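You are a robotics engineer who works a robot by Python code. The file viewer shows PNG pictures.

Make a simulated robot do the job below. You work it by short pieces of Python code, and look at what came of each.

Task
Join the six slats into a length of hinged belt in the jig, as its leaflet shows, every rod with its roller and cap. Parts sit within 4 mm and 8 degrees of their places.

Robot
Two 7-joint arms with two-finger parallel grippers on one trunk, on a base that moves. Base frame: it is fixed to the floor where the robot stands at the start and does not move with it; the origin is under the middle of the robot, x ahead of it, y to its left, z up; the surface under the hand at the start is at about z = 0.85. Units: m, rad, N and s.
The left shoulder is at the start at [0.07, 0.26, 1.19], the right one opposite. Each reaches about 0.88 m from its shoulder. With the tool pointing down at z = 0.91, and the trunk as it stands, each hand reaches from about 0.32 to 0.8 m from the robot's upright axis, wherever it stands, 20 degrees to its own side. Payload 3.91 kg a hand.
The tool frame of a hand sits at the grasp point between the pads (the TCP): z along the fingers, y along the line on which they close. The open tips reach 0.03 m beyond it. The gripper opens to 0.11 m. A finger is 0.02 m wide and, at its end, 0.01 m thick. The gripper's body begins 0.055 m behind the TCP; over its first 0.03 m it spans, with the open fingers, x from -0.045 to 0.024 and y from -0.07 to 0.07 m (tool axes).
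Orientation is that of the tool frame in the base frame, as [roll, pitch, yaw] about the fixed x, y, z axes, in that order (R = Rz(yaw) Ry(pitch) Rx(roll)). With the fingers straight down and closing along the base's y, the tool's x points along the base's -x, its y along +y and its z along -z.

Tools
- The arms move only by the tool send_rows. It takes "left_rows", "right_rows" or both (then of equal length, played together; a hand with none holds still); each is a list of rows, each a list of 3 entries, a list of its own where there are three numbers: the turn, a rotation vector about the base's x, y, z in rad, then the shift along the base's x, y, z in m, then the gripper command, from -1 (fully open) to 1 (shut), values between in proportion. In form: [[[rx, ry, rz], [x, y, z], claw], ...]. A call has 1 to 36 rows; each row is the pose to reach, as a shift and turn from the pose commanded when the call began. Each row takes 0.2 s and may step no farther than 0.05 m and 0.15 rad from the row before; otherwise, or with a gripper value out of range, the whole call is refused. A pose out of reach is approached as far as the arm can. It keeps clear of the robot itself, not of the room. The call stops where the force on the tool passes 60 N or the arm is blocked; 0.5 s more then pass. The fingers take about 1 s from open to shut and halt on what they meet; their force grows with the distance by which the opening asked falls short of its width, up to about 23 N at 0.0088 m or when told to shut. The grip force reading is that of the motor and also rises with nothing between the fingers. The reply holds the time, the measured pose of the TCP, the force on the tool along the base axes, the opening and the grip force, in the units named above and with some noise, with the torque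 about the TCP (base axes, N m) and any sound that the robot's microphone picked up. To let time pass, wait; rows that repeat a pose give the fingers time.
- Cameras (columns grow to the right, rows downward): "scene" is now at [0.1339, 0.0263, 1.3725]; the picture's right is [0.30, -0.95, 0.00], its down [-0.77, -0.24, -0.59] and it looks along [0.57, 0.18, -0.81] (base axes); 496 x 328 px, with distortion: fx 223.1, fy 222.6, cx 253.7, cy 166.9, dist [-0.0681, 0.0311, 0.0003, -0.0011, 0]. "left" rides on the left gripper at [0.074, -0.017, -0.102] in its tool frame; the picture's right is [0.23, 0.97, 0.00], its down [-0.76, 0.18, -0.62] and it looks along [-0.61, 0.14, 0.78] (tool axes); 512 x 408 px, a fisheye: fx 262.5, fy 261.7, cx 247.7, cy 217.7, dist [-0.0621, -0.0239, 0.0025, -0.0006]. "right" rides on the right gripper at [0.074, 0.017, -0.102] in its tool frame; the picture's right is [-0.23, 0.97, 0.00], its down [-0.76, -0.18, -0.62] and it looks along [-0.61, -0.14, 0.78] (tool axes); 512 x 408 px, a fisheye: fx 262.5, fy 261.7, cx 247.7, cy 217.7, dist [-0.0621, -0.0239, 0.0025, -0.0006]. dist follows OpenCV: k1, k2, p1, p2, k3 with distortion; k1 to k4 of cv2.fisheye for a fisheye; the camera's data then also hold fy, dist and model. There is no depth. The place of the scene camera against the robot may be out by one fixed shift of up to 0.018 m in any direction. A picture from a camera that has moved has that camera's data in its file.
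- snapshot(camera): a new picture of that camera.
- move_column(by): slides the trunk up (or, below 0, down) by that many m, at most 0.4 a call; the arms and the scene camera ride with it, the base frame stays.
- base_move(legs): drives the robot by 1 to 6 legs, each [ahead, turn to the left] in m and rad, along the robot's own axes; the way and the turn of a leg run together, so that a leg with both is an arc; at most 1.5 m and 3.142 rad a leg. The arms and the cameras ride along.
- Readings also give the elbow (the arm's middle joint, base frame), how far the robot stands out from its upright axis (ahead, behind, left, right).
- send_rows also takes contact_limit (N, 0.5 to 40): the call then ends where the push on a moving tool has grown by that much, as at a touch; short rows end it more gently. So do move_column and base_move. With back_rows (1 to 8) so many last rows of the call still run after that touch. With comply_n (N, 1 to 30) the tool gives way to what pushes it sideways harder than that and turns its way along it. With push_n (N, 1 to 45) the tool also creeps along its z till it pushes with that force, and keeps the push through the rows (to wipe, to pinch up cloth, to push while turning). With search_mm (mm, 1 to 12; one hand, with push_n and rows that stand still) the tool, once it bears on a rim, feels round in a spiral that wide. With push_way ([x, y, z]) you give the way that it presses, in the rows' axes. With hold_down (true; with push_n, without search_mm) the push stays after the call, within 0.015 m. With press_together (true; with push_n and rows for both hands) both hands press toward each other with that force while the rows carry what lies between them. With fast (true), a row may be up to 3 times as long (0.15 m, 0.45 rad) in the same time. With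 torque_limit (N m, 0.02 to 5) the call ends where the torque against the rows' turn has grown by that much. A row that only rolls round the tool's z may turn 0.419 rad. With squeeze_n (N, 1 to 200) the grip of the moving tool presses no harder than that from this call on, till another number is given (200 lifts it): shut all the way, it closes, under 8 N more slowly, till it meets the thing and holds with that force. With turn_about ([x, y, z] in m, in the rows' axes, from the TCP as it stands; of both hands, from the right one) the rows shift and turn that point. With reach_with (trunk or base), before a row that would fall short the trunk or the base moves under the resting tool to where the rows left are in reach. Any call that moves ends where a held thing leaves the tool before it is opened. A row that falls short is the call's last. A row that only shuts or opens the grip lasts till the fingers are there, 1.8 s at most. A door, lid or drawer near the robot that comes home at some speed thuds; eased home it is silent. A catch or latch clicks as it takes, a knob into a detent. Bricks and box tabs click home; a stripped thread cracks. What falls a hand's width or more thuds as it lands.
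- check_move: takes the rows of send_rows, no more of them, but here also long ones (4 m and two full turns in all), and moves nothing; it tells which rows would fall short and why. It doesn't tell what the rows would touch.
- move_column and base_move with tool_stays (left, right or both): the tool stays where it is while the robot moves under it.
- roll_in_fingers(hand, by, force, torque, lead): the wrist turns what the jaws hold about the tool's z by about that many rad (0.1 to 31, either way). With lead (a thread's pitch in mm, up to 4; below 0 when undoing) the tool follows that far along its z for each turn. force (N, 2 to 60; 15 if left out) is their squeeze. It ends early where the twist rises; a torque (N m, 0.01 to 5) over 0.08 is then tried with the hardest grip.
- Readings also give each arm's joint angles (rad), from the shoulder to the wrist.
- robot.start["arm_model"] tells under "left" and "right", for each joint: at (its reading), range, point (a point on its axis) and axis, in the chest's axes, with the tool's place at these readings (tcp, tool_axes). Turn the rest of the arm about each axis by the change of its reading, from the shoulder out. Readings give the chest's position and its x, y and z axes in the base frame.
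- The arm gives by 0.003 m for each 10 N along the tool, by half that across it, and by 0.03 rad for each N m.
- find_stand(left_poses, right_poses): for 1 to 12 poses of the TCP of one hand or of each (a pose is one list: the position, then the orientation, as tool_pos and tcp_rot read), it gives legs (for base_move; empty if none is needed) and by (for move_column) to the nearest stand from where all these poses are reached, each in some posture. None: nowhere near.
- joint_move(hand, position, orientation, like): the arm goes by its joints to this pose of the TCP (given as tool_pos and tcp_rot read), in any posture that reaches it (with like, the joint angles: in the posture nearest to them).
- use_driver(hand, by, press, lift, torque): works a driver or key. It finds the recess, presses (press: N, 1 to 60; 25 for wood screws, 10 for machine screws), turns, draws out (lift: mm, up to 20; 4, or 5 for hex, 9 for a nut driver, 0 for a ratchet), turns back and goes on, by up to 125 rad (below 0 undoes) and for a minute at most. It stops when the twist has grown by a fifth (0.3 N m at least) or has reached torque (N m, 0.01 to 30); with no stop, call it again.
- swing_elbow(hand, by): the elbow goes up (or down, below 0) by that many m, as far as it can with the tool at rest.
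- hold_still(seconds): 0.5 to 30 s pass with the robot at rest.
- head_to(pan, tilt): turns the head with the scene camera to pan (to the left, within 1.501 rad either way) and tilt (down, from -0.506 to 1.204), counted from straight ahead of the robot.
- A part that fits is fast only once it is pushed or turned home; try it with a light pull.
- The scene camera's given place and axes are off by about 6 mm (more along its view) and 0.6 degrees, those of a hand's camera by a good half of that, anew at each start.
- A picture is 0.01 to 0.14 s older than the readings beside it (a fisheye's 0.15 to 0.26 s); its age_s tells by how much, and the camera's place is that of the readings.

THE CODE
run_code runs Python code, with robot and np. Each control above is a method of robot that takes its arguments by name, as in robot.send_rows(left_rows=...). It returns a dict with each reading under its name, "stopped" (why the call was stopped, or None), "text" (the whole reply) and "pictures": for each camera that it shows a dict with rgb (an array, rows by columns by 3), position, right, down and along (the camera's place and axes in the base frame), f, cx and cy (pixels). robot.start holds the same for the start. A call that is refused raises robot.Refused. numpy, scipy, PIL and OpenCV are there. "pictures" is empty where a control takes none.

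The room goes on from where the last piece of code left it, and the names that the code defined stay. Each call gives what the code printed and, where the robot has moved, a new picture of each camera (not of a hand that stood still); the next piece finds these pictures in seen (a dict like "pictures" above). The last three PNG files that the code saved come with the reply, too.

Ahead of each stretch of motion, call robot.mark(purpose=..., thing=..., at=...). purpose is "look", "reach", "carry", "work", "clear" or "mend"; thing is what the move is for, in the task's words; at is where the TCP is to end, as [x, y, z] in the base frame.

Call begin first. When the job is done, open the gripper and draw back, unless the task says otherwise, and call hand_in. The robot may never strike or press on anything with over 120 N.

Request:
begin()

```text
The code runs in /workdir/runs/start0.
clock: 0.0
left_tool_pos: [0.3896, 0.5005, 1.1773]
left_tcp_rot: [3.14, -0.001, 3.141]
left_contact_force: [-0.5, -0.7, 0.0]
left_wrist_torque: [0.01, -0.02, 0.04]
left_grip_width: 0.1098
left_finger_force: 0.1
left_joint angles: [-0.134, 2.374, 0.183, 1.908, -1.239, 0.735, 2.169]
left_elbow: [0.137, 0.5191, 1.458]
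right_tool_pos: [0.4546, 0.0456, 1.1523]
right_tcp_rot: [3.141, 0.001, -3.141]
right_contact_force: [-0.1, 0.6, 0.7]
right_wrist_torque: [-0.02, -0.02, 0.0]
right_grip_width: 0.1102
right_finger_force: 0.2
right_joint angles: [2.339, -0.124, -1.881, 1.539, -1.168, 0.773, -3.009]
right_elbow: [0.3431, -0.1852, 1.4394]
trunk travel left (down, up): [-0.7, 0.24]
robot x, y, heading: [-0.0006, -0.0023, 0.002]
stands out: [0.502, 0.284, 0.6, 0.323]
chest position: [-0.0006, -0.0008, 1.1902]
chest axes: [[1.0, 0.0, -0.0001], [0.0, 1.0, -0.0002], [0.0001, 0.0002, 1.0]]
head pan, tilt: [0.3, 0.935]
at 0 s; pictures: scene, right, left
```

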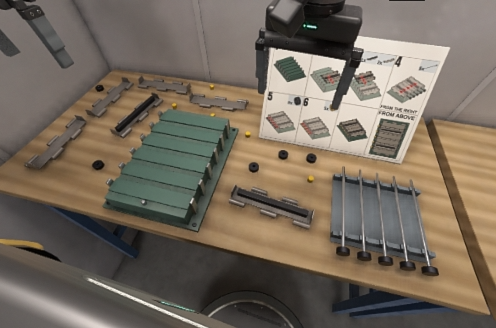

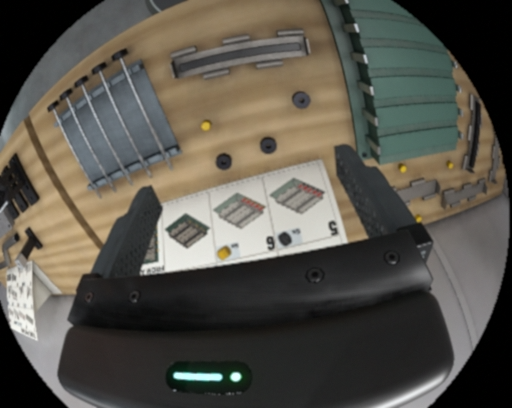

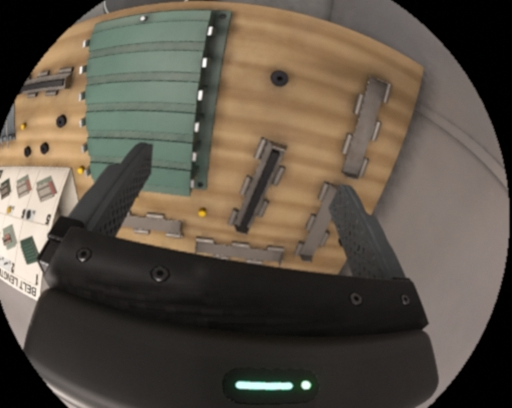

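```python
from PIL import Image
import cv2, os
print(robot.start.keys())
for k,v in robot.start['pictures'].items():
    print(k, {a:(b if a!='rgb' else b.shape) for a,b in v.items()})
def save(img,name,s=3,crop=None):
    if crop is not None:
        x0,y0,x1,y1=crop; img=img[y0:y1,x0:x1]
    im=cv2.resize(np.ascontiguousarray(img),None,fx=s,fy=s,interpolation=cv2.INTER_CUBIC)
    Image.fromarray(im).save(name)
P0=robot.start['pictures']
save(P0['scene']['rgb'],'a.png',3)
save(P0['right']['rgb'],'b.png',3)
save(P0['left']['rgb'],'c.png',3)
print(robot.start['arm_model'])
print(os.getcwd())
```

```text
dict_keys(['stopped', 'text', 'clock', 'left_tool_pos', 'left_tcp_rot', 'left_contact_force', 'left_wrist_torque', 'left_grip_width', 'left_finger_force', 'left_joint angles', 'left_elbow', 'right_tool_pos', 'right_tcp_rot', 'right_contact_force', 'right_wrist_torque', 'right_grip_width', 'right_finger_force', 'right_joint angles', 'right_elbow', 'trunk travel left (down, up)', 'robot x, y, heading', 'stands out', 'chest position', 'chest axes', 'head pan, tilt', 'pictures', 'arm_model'])
scene {'position': array([0.1339, 0.0263, 1.3725]), 'right': array([ 2.965e-01, -9.550e-01,  2.000e-04]), 'down': array([-0.7691, -0.2389, -0.5928]), 'along': array([ 0.5662,  0.1756, -0.8054]), 'f': 223.1, 'cx': 253.7, 'cy': 166.9, 'fy': 222.6, 'dist': array([-0.0681,  0.0311,  0.0003, -0.0011,  0.    ]), 'model': 'radial', 'age_s': 0.029, 'rgb': (328, 496, 3)}
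right {'position': array([0.3801, 0.0636, 1.2541]), 'right': array([ 2.283e-01,  9.736e-01, -2.000e-04]), 'down': array([ 0.762 , -0.1784,  0.6226]), 'along': array([ 0.6061, -0.1423, -0.7826]), 'f': 262.5, 'cx': 247.7, 'cy': 217.7, 'fy': 261.7, 'dist': array([-0.0621, -0.0239,  0.0025, -0.0006]), 'model': 'fisheye', 'age_s': 0.246, 'rgb': (408, 512, 3)}
left {'position': array([0.3152, 0.4816, 1.2784]), 'right': array([-2.254e-01,  9.743e-01, -6.000e-04]), 'down': array([0.7625, 0.1768, 0.6223]), 'along': array([ 0.6064,  0.1398, -0.7828]), 'f': 262.5, 'cx': 247.7, 'cy': 217.7, 'fy': 261.7, 'dist': array([-0.0621, -0.0239,  0.0025, -0.0006]), 'model': 'fisheye', 'age_s': 0.215, 'rgb': (408, 512, 3)}
{'left': {'at': [-0.13369, 2.3733, 0.18274, 1.90747, -1.23988, 0.73531, 2.16927], 'range': [[-1.15192, 2.96706], [-0.40143, 2.56563], [-2.56563, 2.56563], [0.03491, 2.51327], [-1.46608, 1.46608], [-2.00713, 2.00713], [-3.00197, 3.00197]], 'point': [[0.0698, 0.1875, 0.0001], [0.0698, 0.2599, 0.0001], [0.0807, 0.3387, 0.0811], [0.1368, 0.5187, 0.2697], [0.3596, 0.4559, 0.2346], [0.3889, 0.4988, 0.1771], [0.3889, 0.4988, 0.1221]], 'axis': [[0.0, -1.0, -0.0002], [0.9911, 0.0, -0.1331], [-0.0957, -0.6948, -0.7128], [0.0891, 0.7072, -0.7013], [-0.4178, -0.6127, -0.6709], [-0.8262, 0.5634, -0.0001], [-0.0002, -0.0001, 1.0]], 'slides': [False, False, False, False, False, False, False], 'tcp': [0.3889, 0.4988, -0.0129], 'tool_axes': [[-1.0, 0.0001, -0.0002], [0.0001, 1.0, 0.0001], [0.0002, 0.0001, -1.0]]}, 'right': {'at': [2.33944, -0.12392, -1.88181, 1.54025, -1.16763, 0.77353, -3.00877], 'range': [[-1.15192, 2.96706], [-0.40143, 2.56563], [-2.56563, 2.56563], [0.03491, 2.51327], [-1.46608, 1.46608], [-2.00713, 2.00713], [-3.00197, 3.00197]], 'point': [[0.0698, -0.1881, 0.0], [0.0698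, -0.2604, 0.0], [0.1508, -0.2464, 0.0783], [0.3437, -0.1844, 0.2517], [0.4005, 0.0385, 0.2084], [0.4542, 0.0457, 0.1529], [0.4542, 0.0457, 0.0979]], 'axis': [[0.0, -1.0, -0.0002], [0.6953, 0.0002, -0.7188], [0.7132, 0.1235, 0.69], [-0.6891, 0.3035, 0.658], [0.709, 0.0945, 0.6989], [-0.1324, 0.9912, 0.0003], [0.0002, 0.0003, -1.0]], 'slides': [False, False, False, False, False, False, False], 'tcp': [0.4542, 0.0458, -0.0371], 'tool_axes': [[-1.0, -0.0001, -0.0002], [-0.0001, 1.0, 0.0003], [0.0002, 0.0003, -1.0]]}}
/workdir/runs/start0
at 0 s; pictures: a.png, b.png, c.png
```

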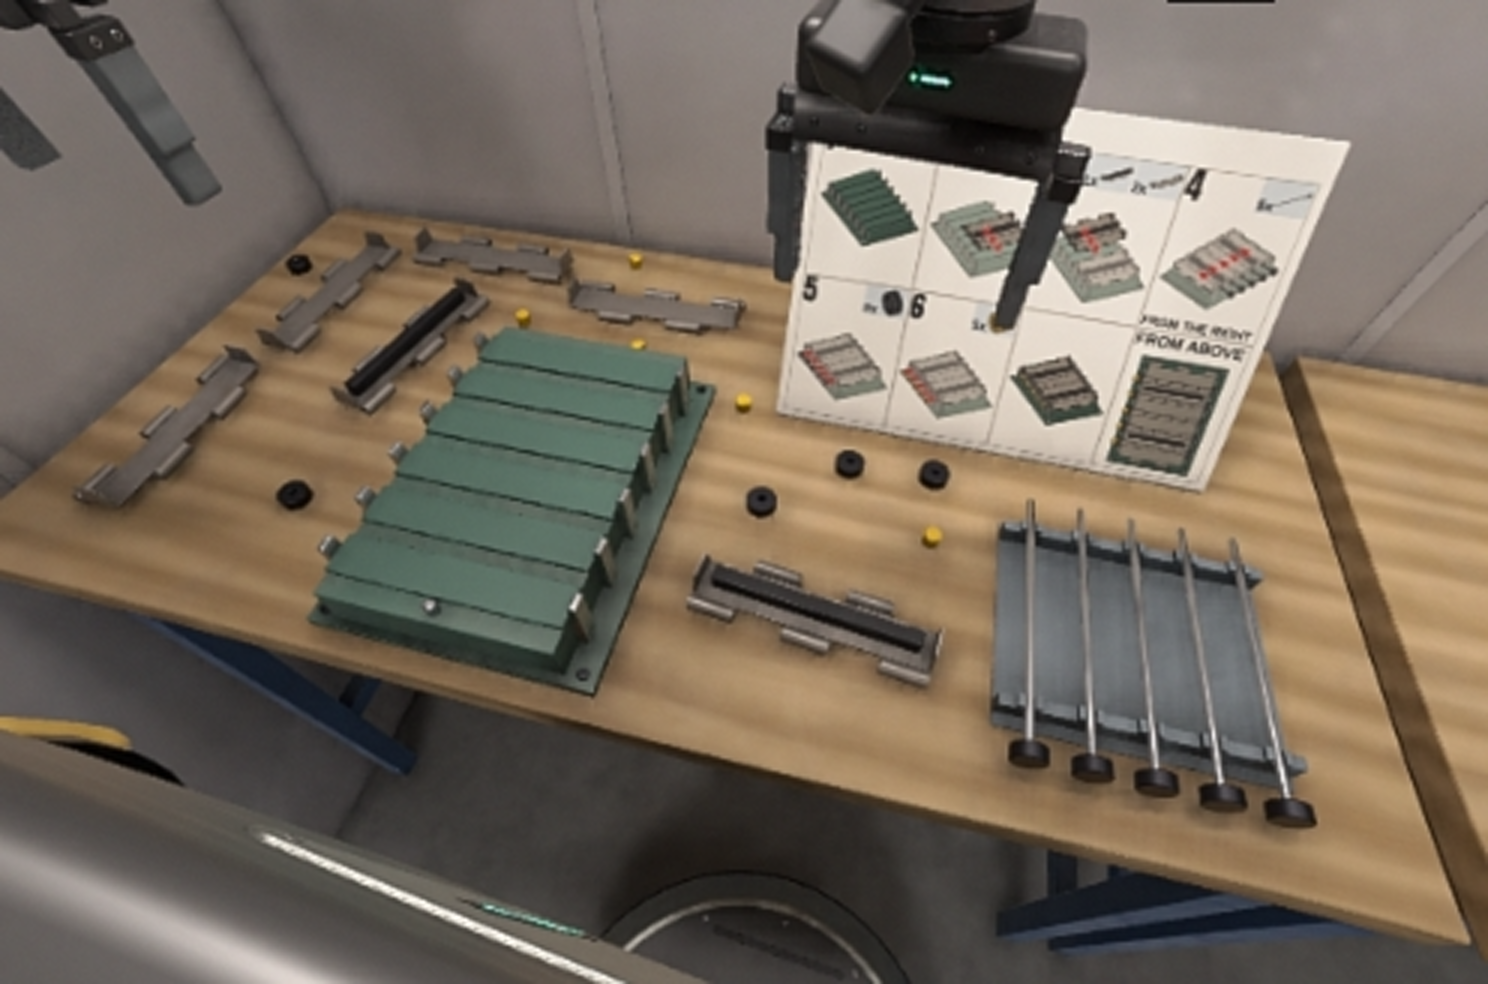

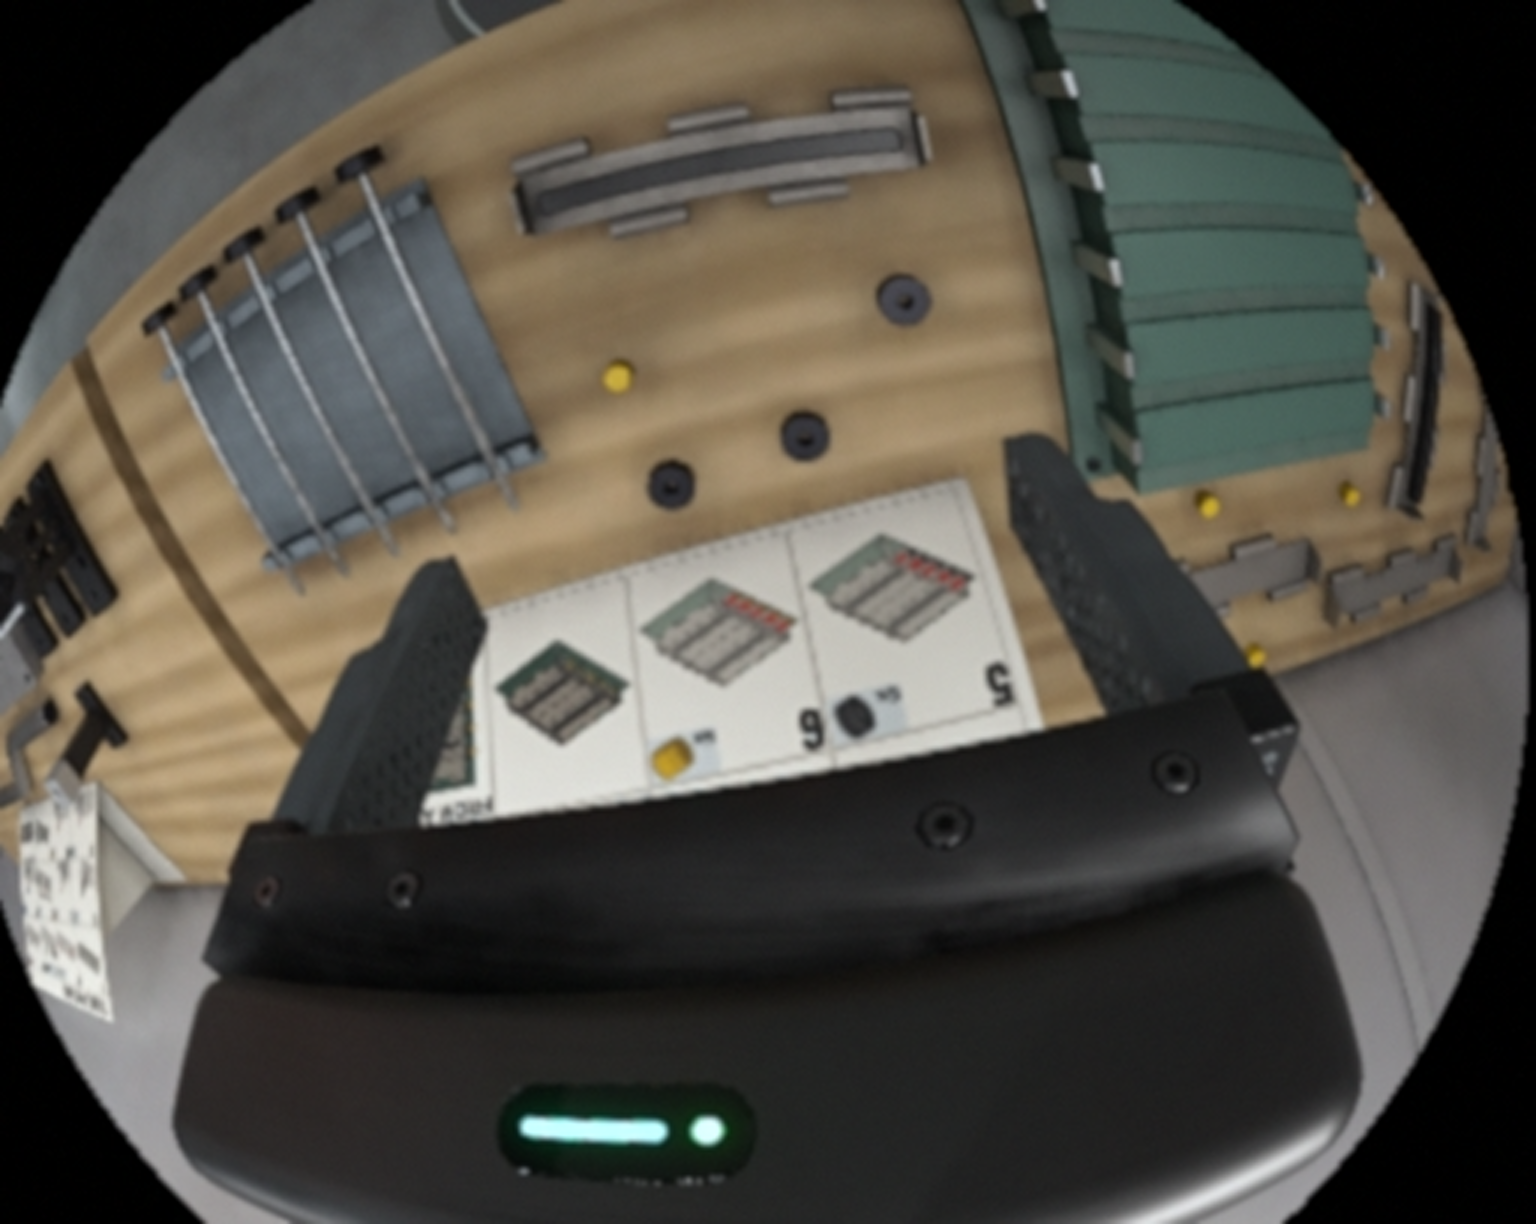

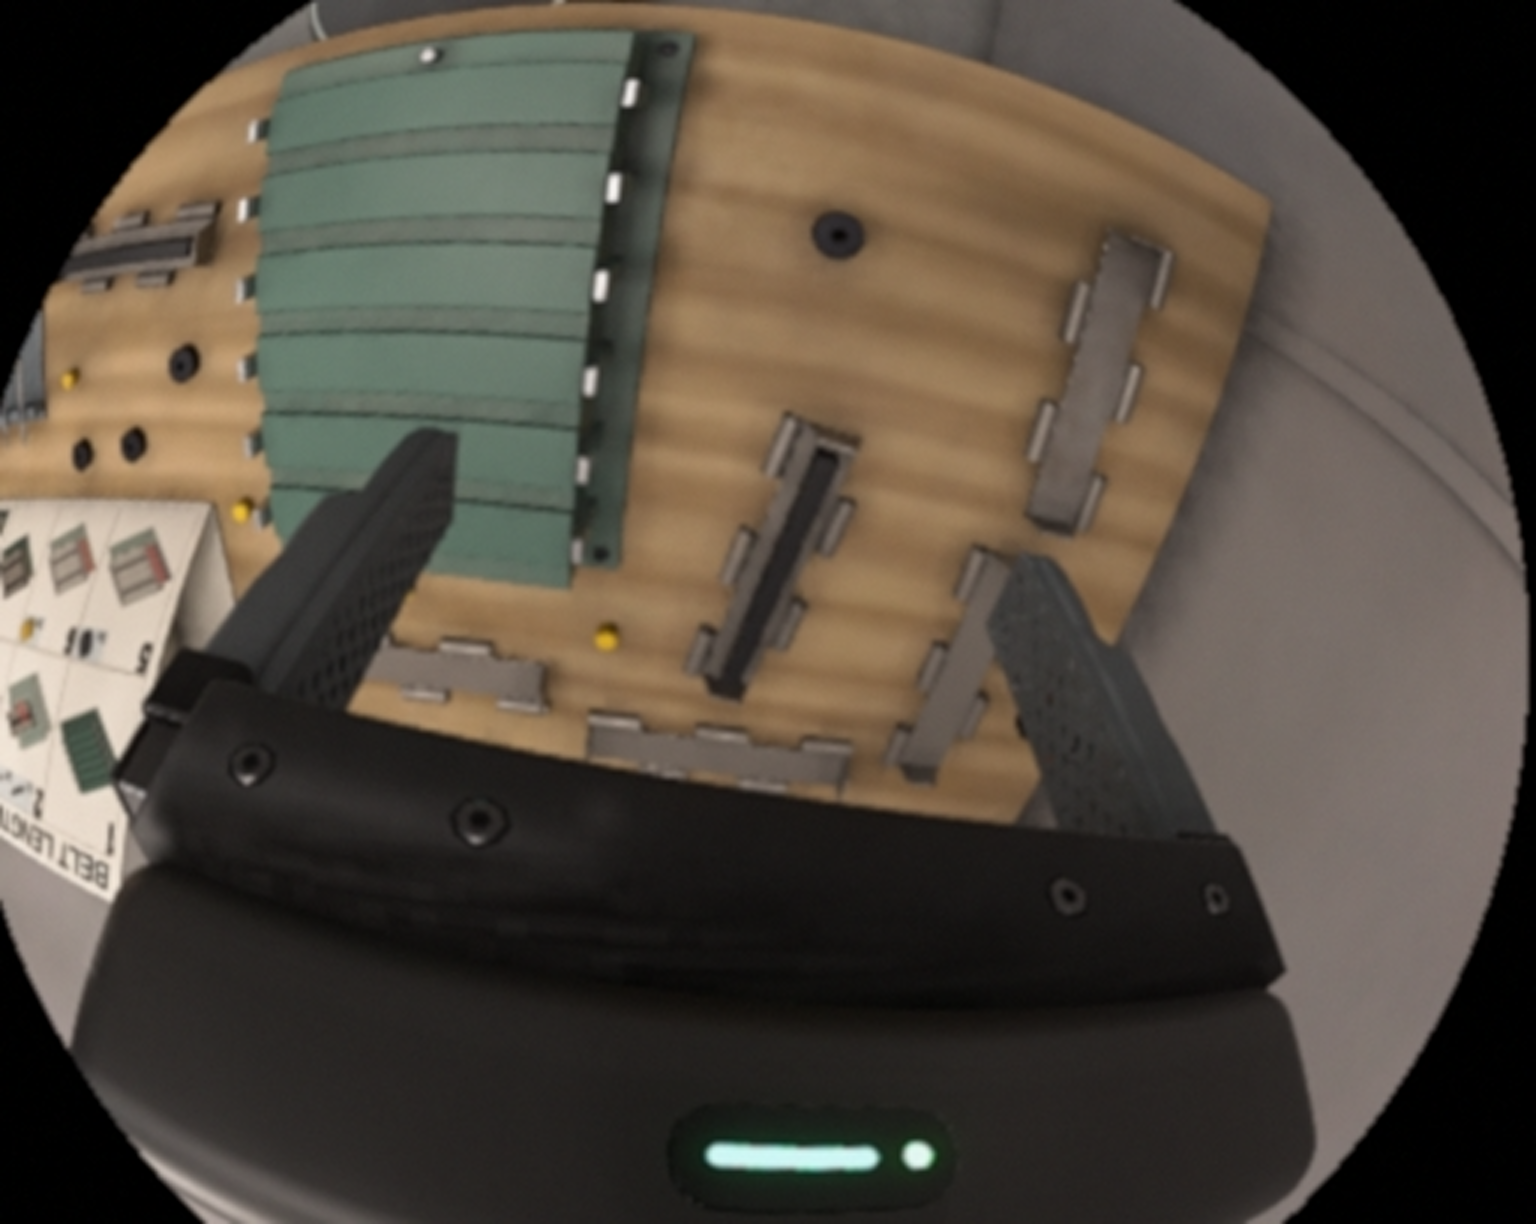

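```python
from scipy.spatial.transform import Rotation as Rot
def camR(c):
    R=np.stack([c['right'],c['down'],c['along']],1).astype(float)
    U,_,Vt=np.linalg.svd(R); return U@Vt
def Kmat(c): return np.array([[c['f'],0,c['cx']],[0,c['fy'],c['cy']],[0,0,1.]])
def proj(c,P):
    P=np.asarray(P,float); sh=P.shape; P=P.reshape(-1,3)
    Q=(P-c['position'])@camR(c)
    d=c['dist']
    if c['model']=='fisheye':
        r=np.hypot(Q[:,0],Q[:,1]); th=np.arctan2(r,Q[:,2])
        t2=th*th; td=th*(1+d[0]*t2+d[1]*t2**2+d[2]*t2**3+d[3]*t2**4)
        s=td/np.maximum(r,1e-12)
        u=c['f']*Q[:,0]*s+c['cx']; v=c['fy']*Q[:,1]*s+c['cy']
        bad=th>1.45
    else:
        x=Q[:,0]/Q[:,2]; y=Q[:,1]/Q[:,2]; r2=x*x+y*y
        k=1+d[0]*r2+d[1]*r2*r2+d[4]*r2**3
        xd=x*k+2*d[2]*x*y+d[3]*(r2+2*x*x); yd=y*k+d[2]*(r2+2*y*y)+2*d[3]*x*y
        u=c['f']*xd+c['cx']; v=c['fy']*yd+c['cy']; bad=Q[:,2]<=0
    u=np.where(bad,-1e4,u)
    return np.stack([u,v],-1).reshape(sh[:-1]+(2,))
def ray(c,uv):
    uv=np.asarray(uv,float); sh=uv.shape; uv=uv.reshape(-1,2)
    d=c['dist']
    xd=(uv[:,0]-c['cx'])/c['f']; yd=(uv[:,1]-c['cy'])/c['fy']
    if c['model']=='fisheye':
        td=np.hypot(xd,yd); th=td.copy()
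        for _ in range(20):
            t2=th*th
            f=th*(1+d[0]*t2+d[1]*t2**2+d[2]*t2**3+d[3]*t2**4)-td
            fp=1+3*d[0]*t2+5*d[1]*t2**2+7*d[2]*t2**3+9*d[3]*t2**4
            th=th-f/fp
        s=np.sin(th)/np.maximum(td,1e-12)
        Q=np.stack([xd*s,yd*s,np.cos(th)],-1)
    else:
        p=cv2.undistortPoints(uv.reshape(-1,1,2),Kmat(c),np.array(d)).reshape(-1,2)
        Q=np.c_[p,np.ones(len(p))]; Q/=np.linalg.norm(Q,axis=1)[:,None]
    return (Q@camR(c).T).reshape(sh[:-1]+(3,))
def onz(c,uv,z):
    r=ray(c,uv); t=(z-c['position'][2])/r[...,2]
    return c['position']+r*t[...,None]
def tri(obs):
    A=np.zeros((3,3)); b=np.zeros(3)
    for c,uv in obs:
        r=ray(c,uv); M=np.eye(3)-np.outer(r,r); A+=M; b+=M@c['position']
    p=np.linalg.solve(A,b)
    return p,[np.round(proj(c,p)-uv,1) for c,uv in obs]
def planeview(c,O,ex,ey,W,H,res):
    # O: top-left corner; ex: picture right; ey: picture down
    xs=(np.arange(int(W/res))+.5)*res; ys=(np.arange(int(H/res))+.5)*res
    P=np.asarray(O)+xs[None,:,None]*np.asarray(ex)+ys[:,None,None]*np.asarray(ey)
    uv=proj(c,P).astype(np.float32)
    return cv2.remap(np.ascontiguousarray(c['rgb']),uv[...,0],uv[...,1],cv2.INTER_CUBIC)
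def top(c,x0,x1,y0,y1,z,res=0.001,grid=0.05,name=None):
    im=planeview(c,[x1,y1,z],[0,-1,0],[-1,0,0],y1-y0,x1-x0,res)
    im=np.clip(im,0,255).astype(np.uint8).copy()
    if grid:
        for x in np.arange(np.ceil(x0/grid)*grid,x1,grid):
            v=int(round((x1-x)/res-.5)); cv2.line(im,(0,v),(12,v),(255,0,0),1); cv2.putText(im,'%.3f'%x,(14,v+4),0,0.4,(255,255,0),1)
            for y in np.arange(np.ceil(y0/grid)*grid,y1,grid):
                u=int(round((y1-y)/res-.5)); cv2.drawMarker(im,(u,v),(0,255,255),cv2.MARKER_CROSS,7,1)
        for y in np.arange(np.ceil(y0/grid)*grid,y1,grid):
            u=int(round((y1-y)/res-.5)); cv2.line(im,(u,0),(u,12),(255,0,0),1); cv2.putText(im,'%.3f'%y,(u-18,24),0,0.4,(255,255,0),1)
    if name: Image.fromarray(im).save(name)
    return im
def avg(cam,n=6):
    L=[robot.snapshot(camera=cam)['pictures'][cam] for _ in range(n)]
    c=dict(L[-1]); c['rgb']=np.mean([l['rgb'].astype(np.float32) for l in L],0).round().astype(np.uint8)
    for k in ('position','right','down','along'): c[k]=np.mean([l[k] for l in L],0)
    return c
S0=avg('scene'); R0=avg('right'); L0=avg('left')
def u3(p): return (np.array(p,float)+.5)/3-.5
for nm,s,r,l in [('cap',(932,537),(618,377),(70,379)),('roller',(761,499),(904,299),(183,362)),('roller',(849,462),(805,436),(133,443)),('cap',(523,317),(1350,494),(606,637)),('pin',(431,605),None,(429,55)),('hole',(700,390),(1094,464),None),('roller',(294,492),None,(838,235))]:
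    obs=[(c,u3(p)) for c,p in ((S0,s),(R0,r),(L0,l)) if p]
    print(nm,*tri(obs))
top(S0,0.2,0.85,-0.4,0.85,0.85,name='a.png')
top(R0,0.2,0.85,-0.4,0.85,0.85,name='b.png')
top(L0,0.2,0.85,-0.4,0.85,0.85,name='c.png')
```

```text
cap [ 0.48837436 -0.02385009  0.86881011] [array([0.1, 2.3]), array([2.8, 0.4]), array([-1.2,  1.7])]
roller [0.47860273 0.1307336  0.87123302] [array([1.2, 3.5]), array([5.8, 1. ]), array([-1.8,  2.4])]
roller [0.54517801 0.06485097 0.87117795] [array([0.5, 3.4]), array([4.5, 1.3]), array([-1.7,  2.5])]
cap [0.63808875 0.4618804  0.8765697 ] [array([2.4, 4.4]), array([4.8, 2.8]), array([-0.8,  2. ])]
pin [0.27979654 0.32873328 0.93220832] [array([ 0.2, -0.2]), array([ 0.2, -0.3])]
hole [0.56521082 0.21377676 0.91342414] [array([3.1, 1.4]), array([5.8, 0. ])]
roller [0.34990727 0.53506534 0.90311445] [array([ 0.3, -0.2]), array([ 0.3, -0.4])]
at 0 s; pictures: a.png, b.png, c.png
```

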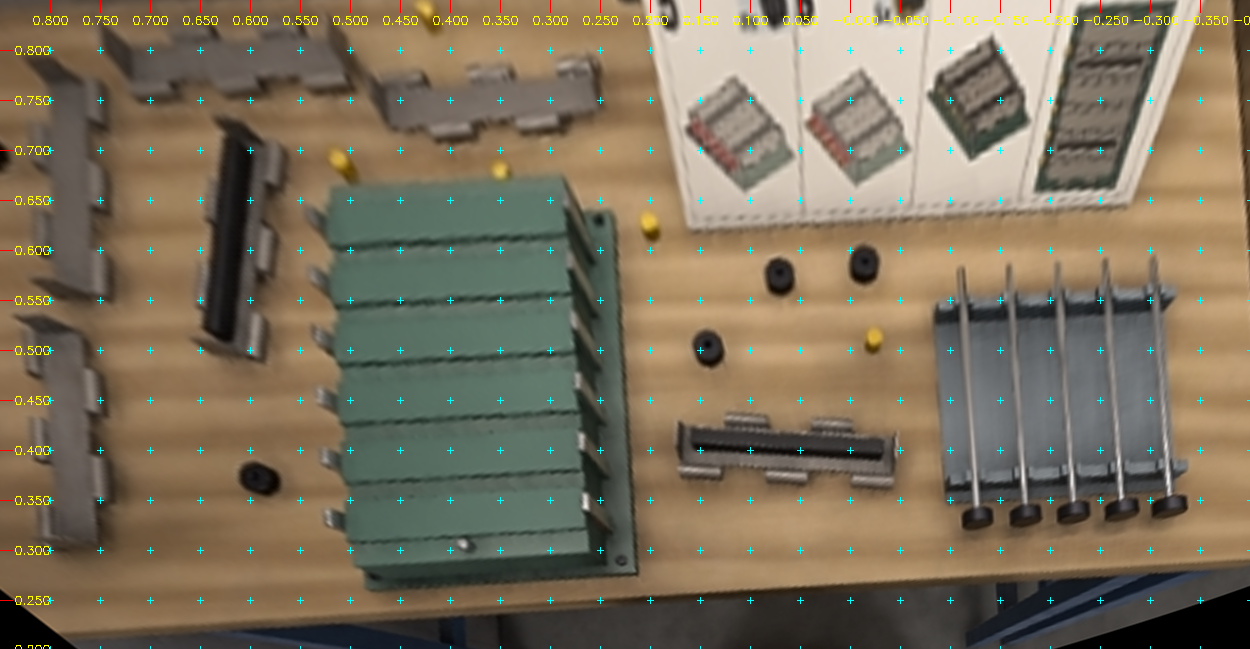

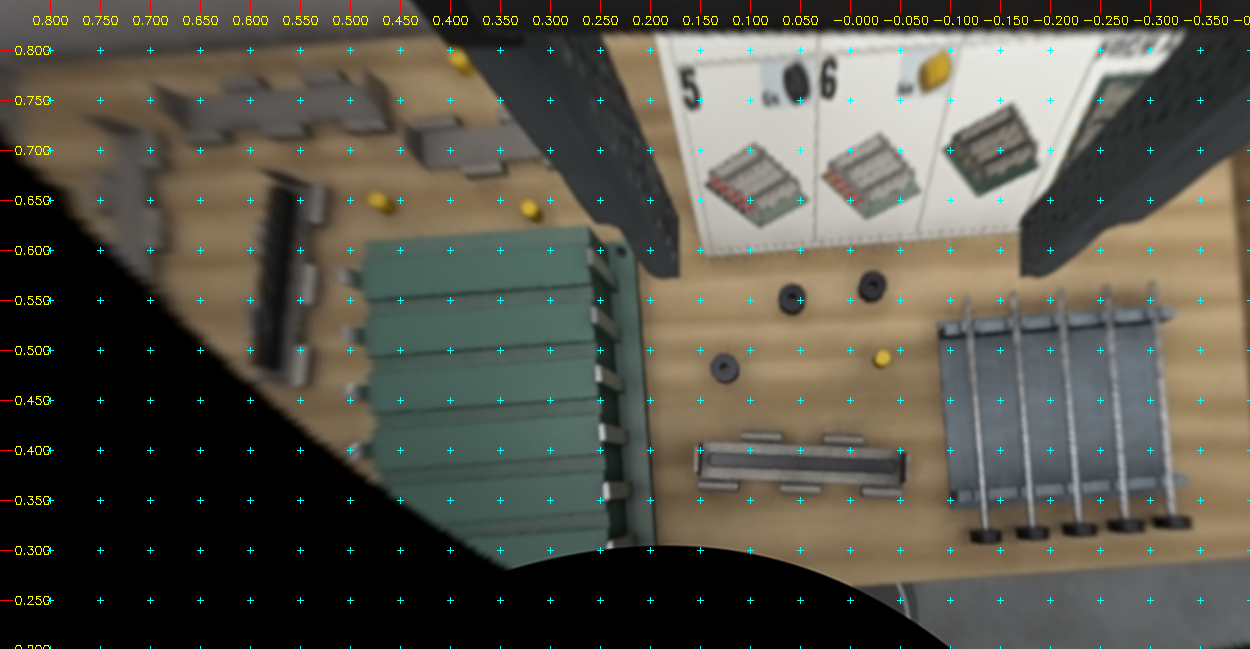

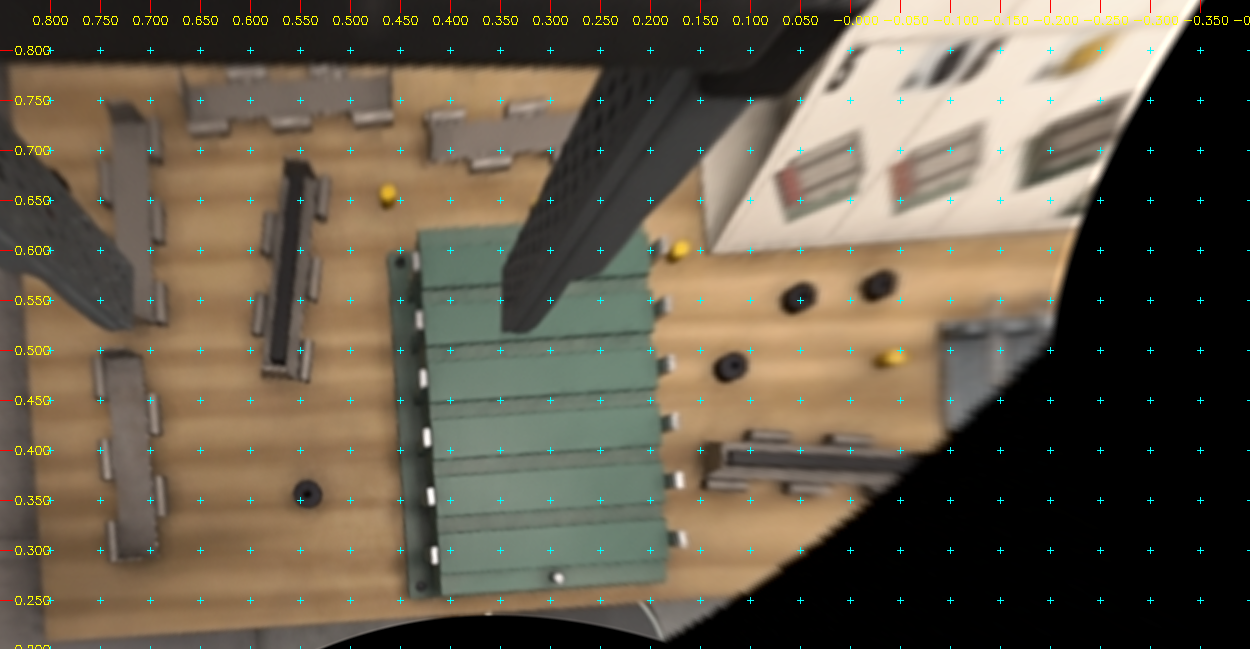

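```python
S0=avg('scene',16)
save(S0['rgb'],'a.png',7,(250,25,460,170))
save(L0['rgb'],'b.png',8,(0,150,90,310))
save(S0['rgb'],'c.png',6,(10,60,260,240))
```

```text
at 0 s; pictures: a.png, b.png, c.png
```

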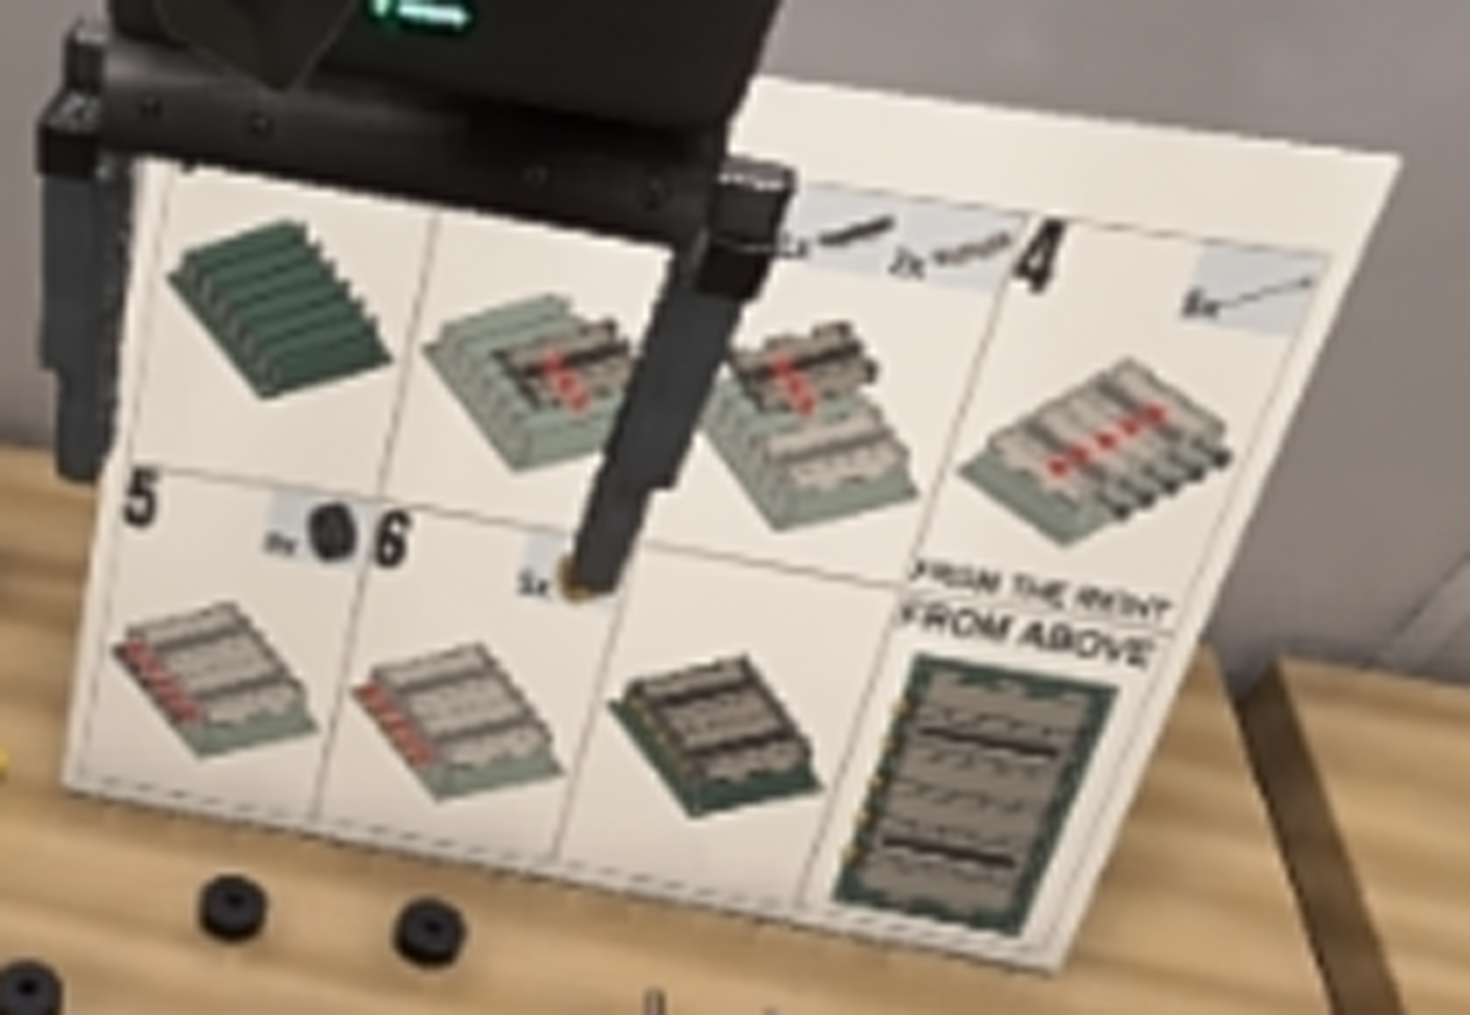

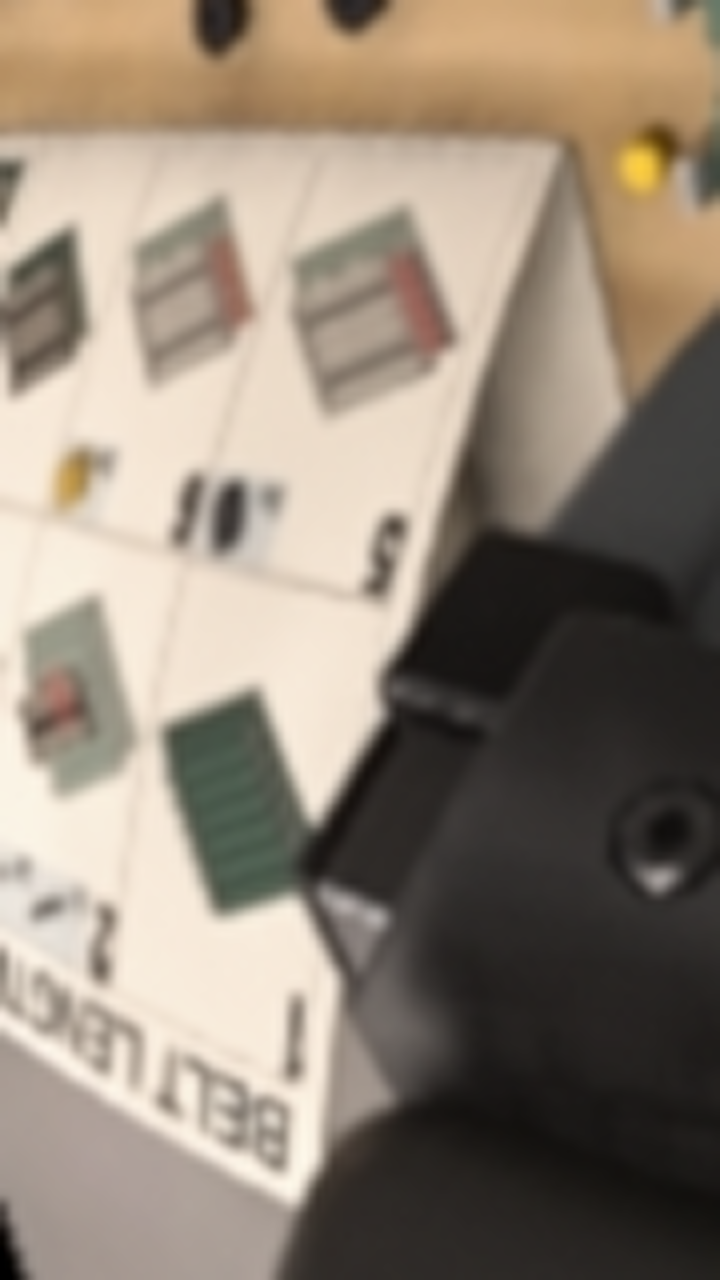

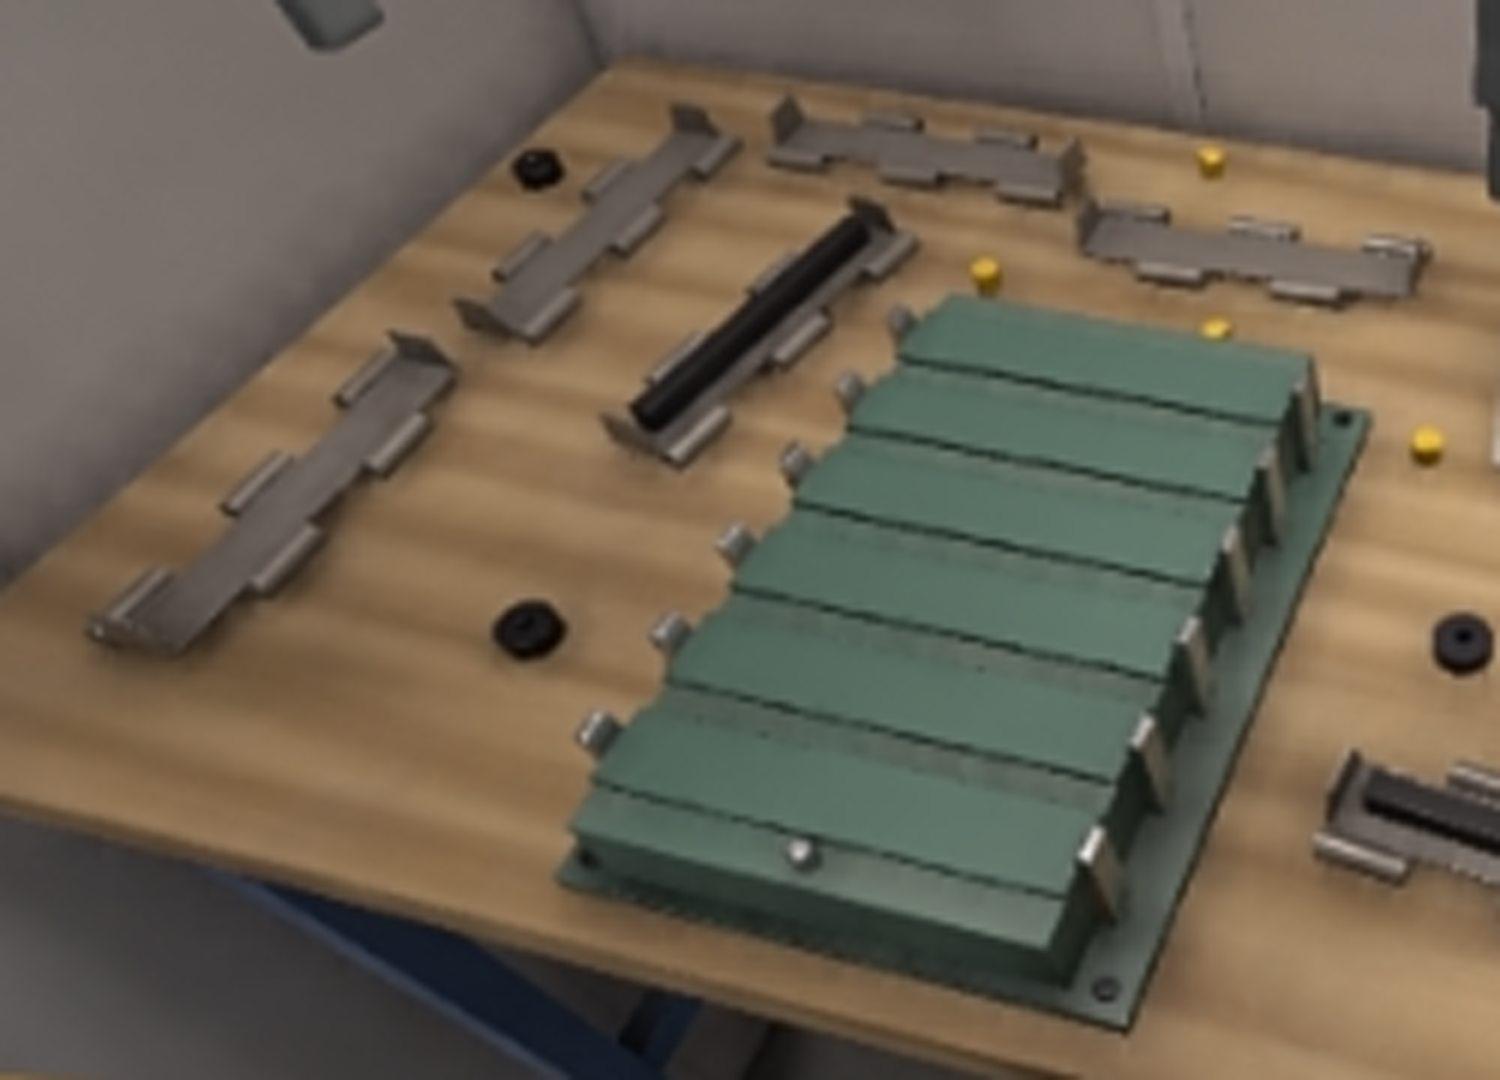

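```python
R0=avg('right',12); L0=avg('left',12)
save(S0['rgb'],'a.png',7,(220,140,450,285))
save(R0['rgb'],'b.png',6,(150,0,410,180))
save(L0['rgb'],'c.png',6,(170,0,410,240))
```

```text
at 0 s; pictures: a.png, b.png, c.png
```

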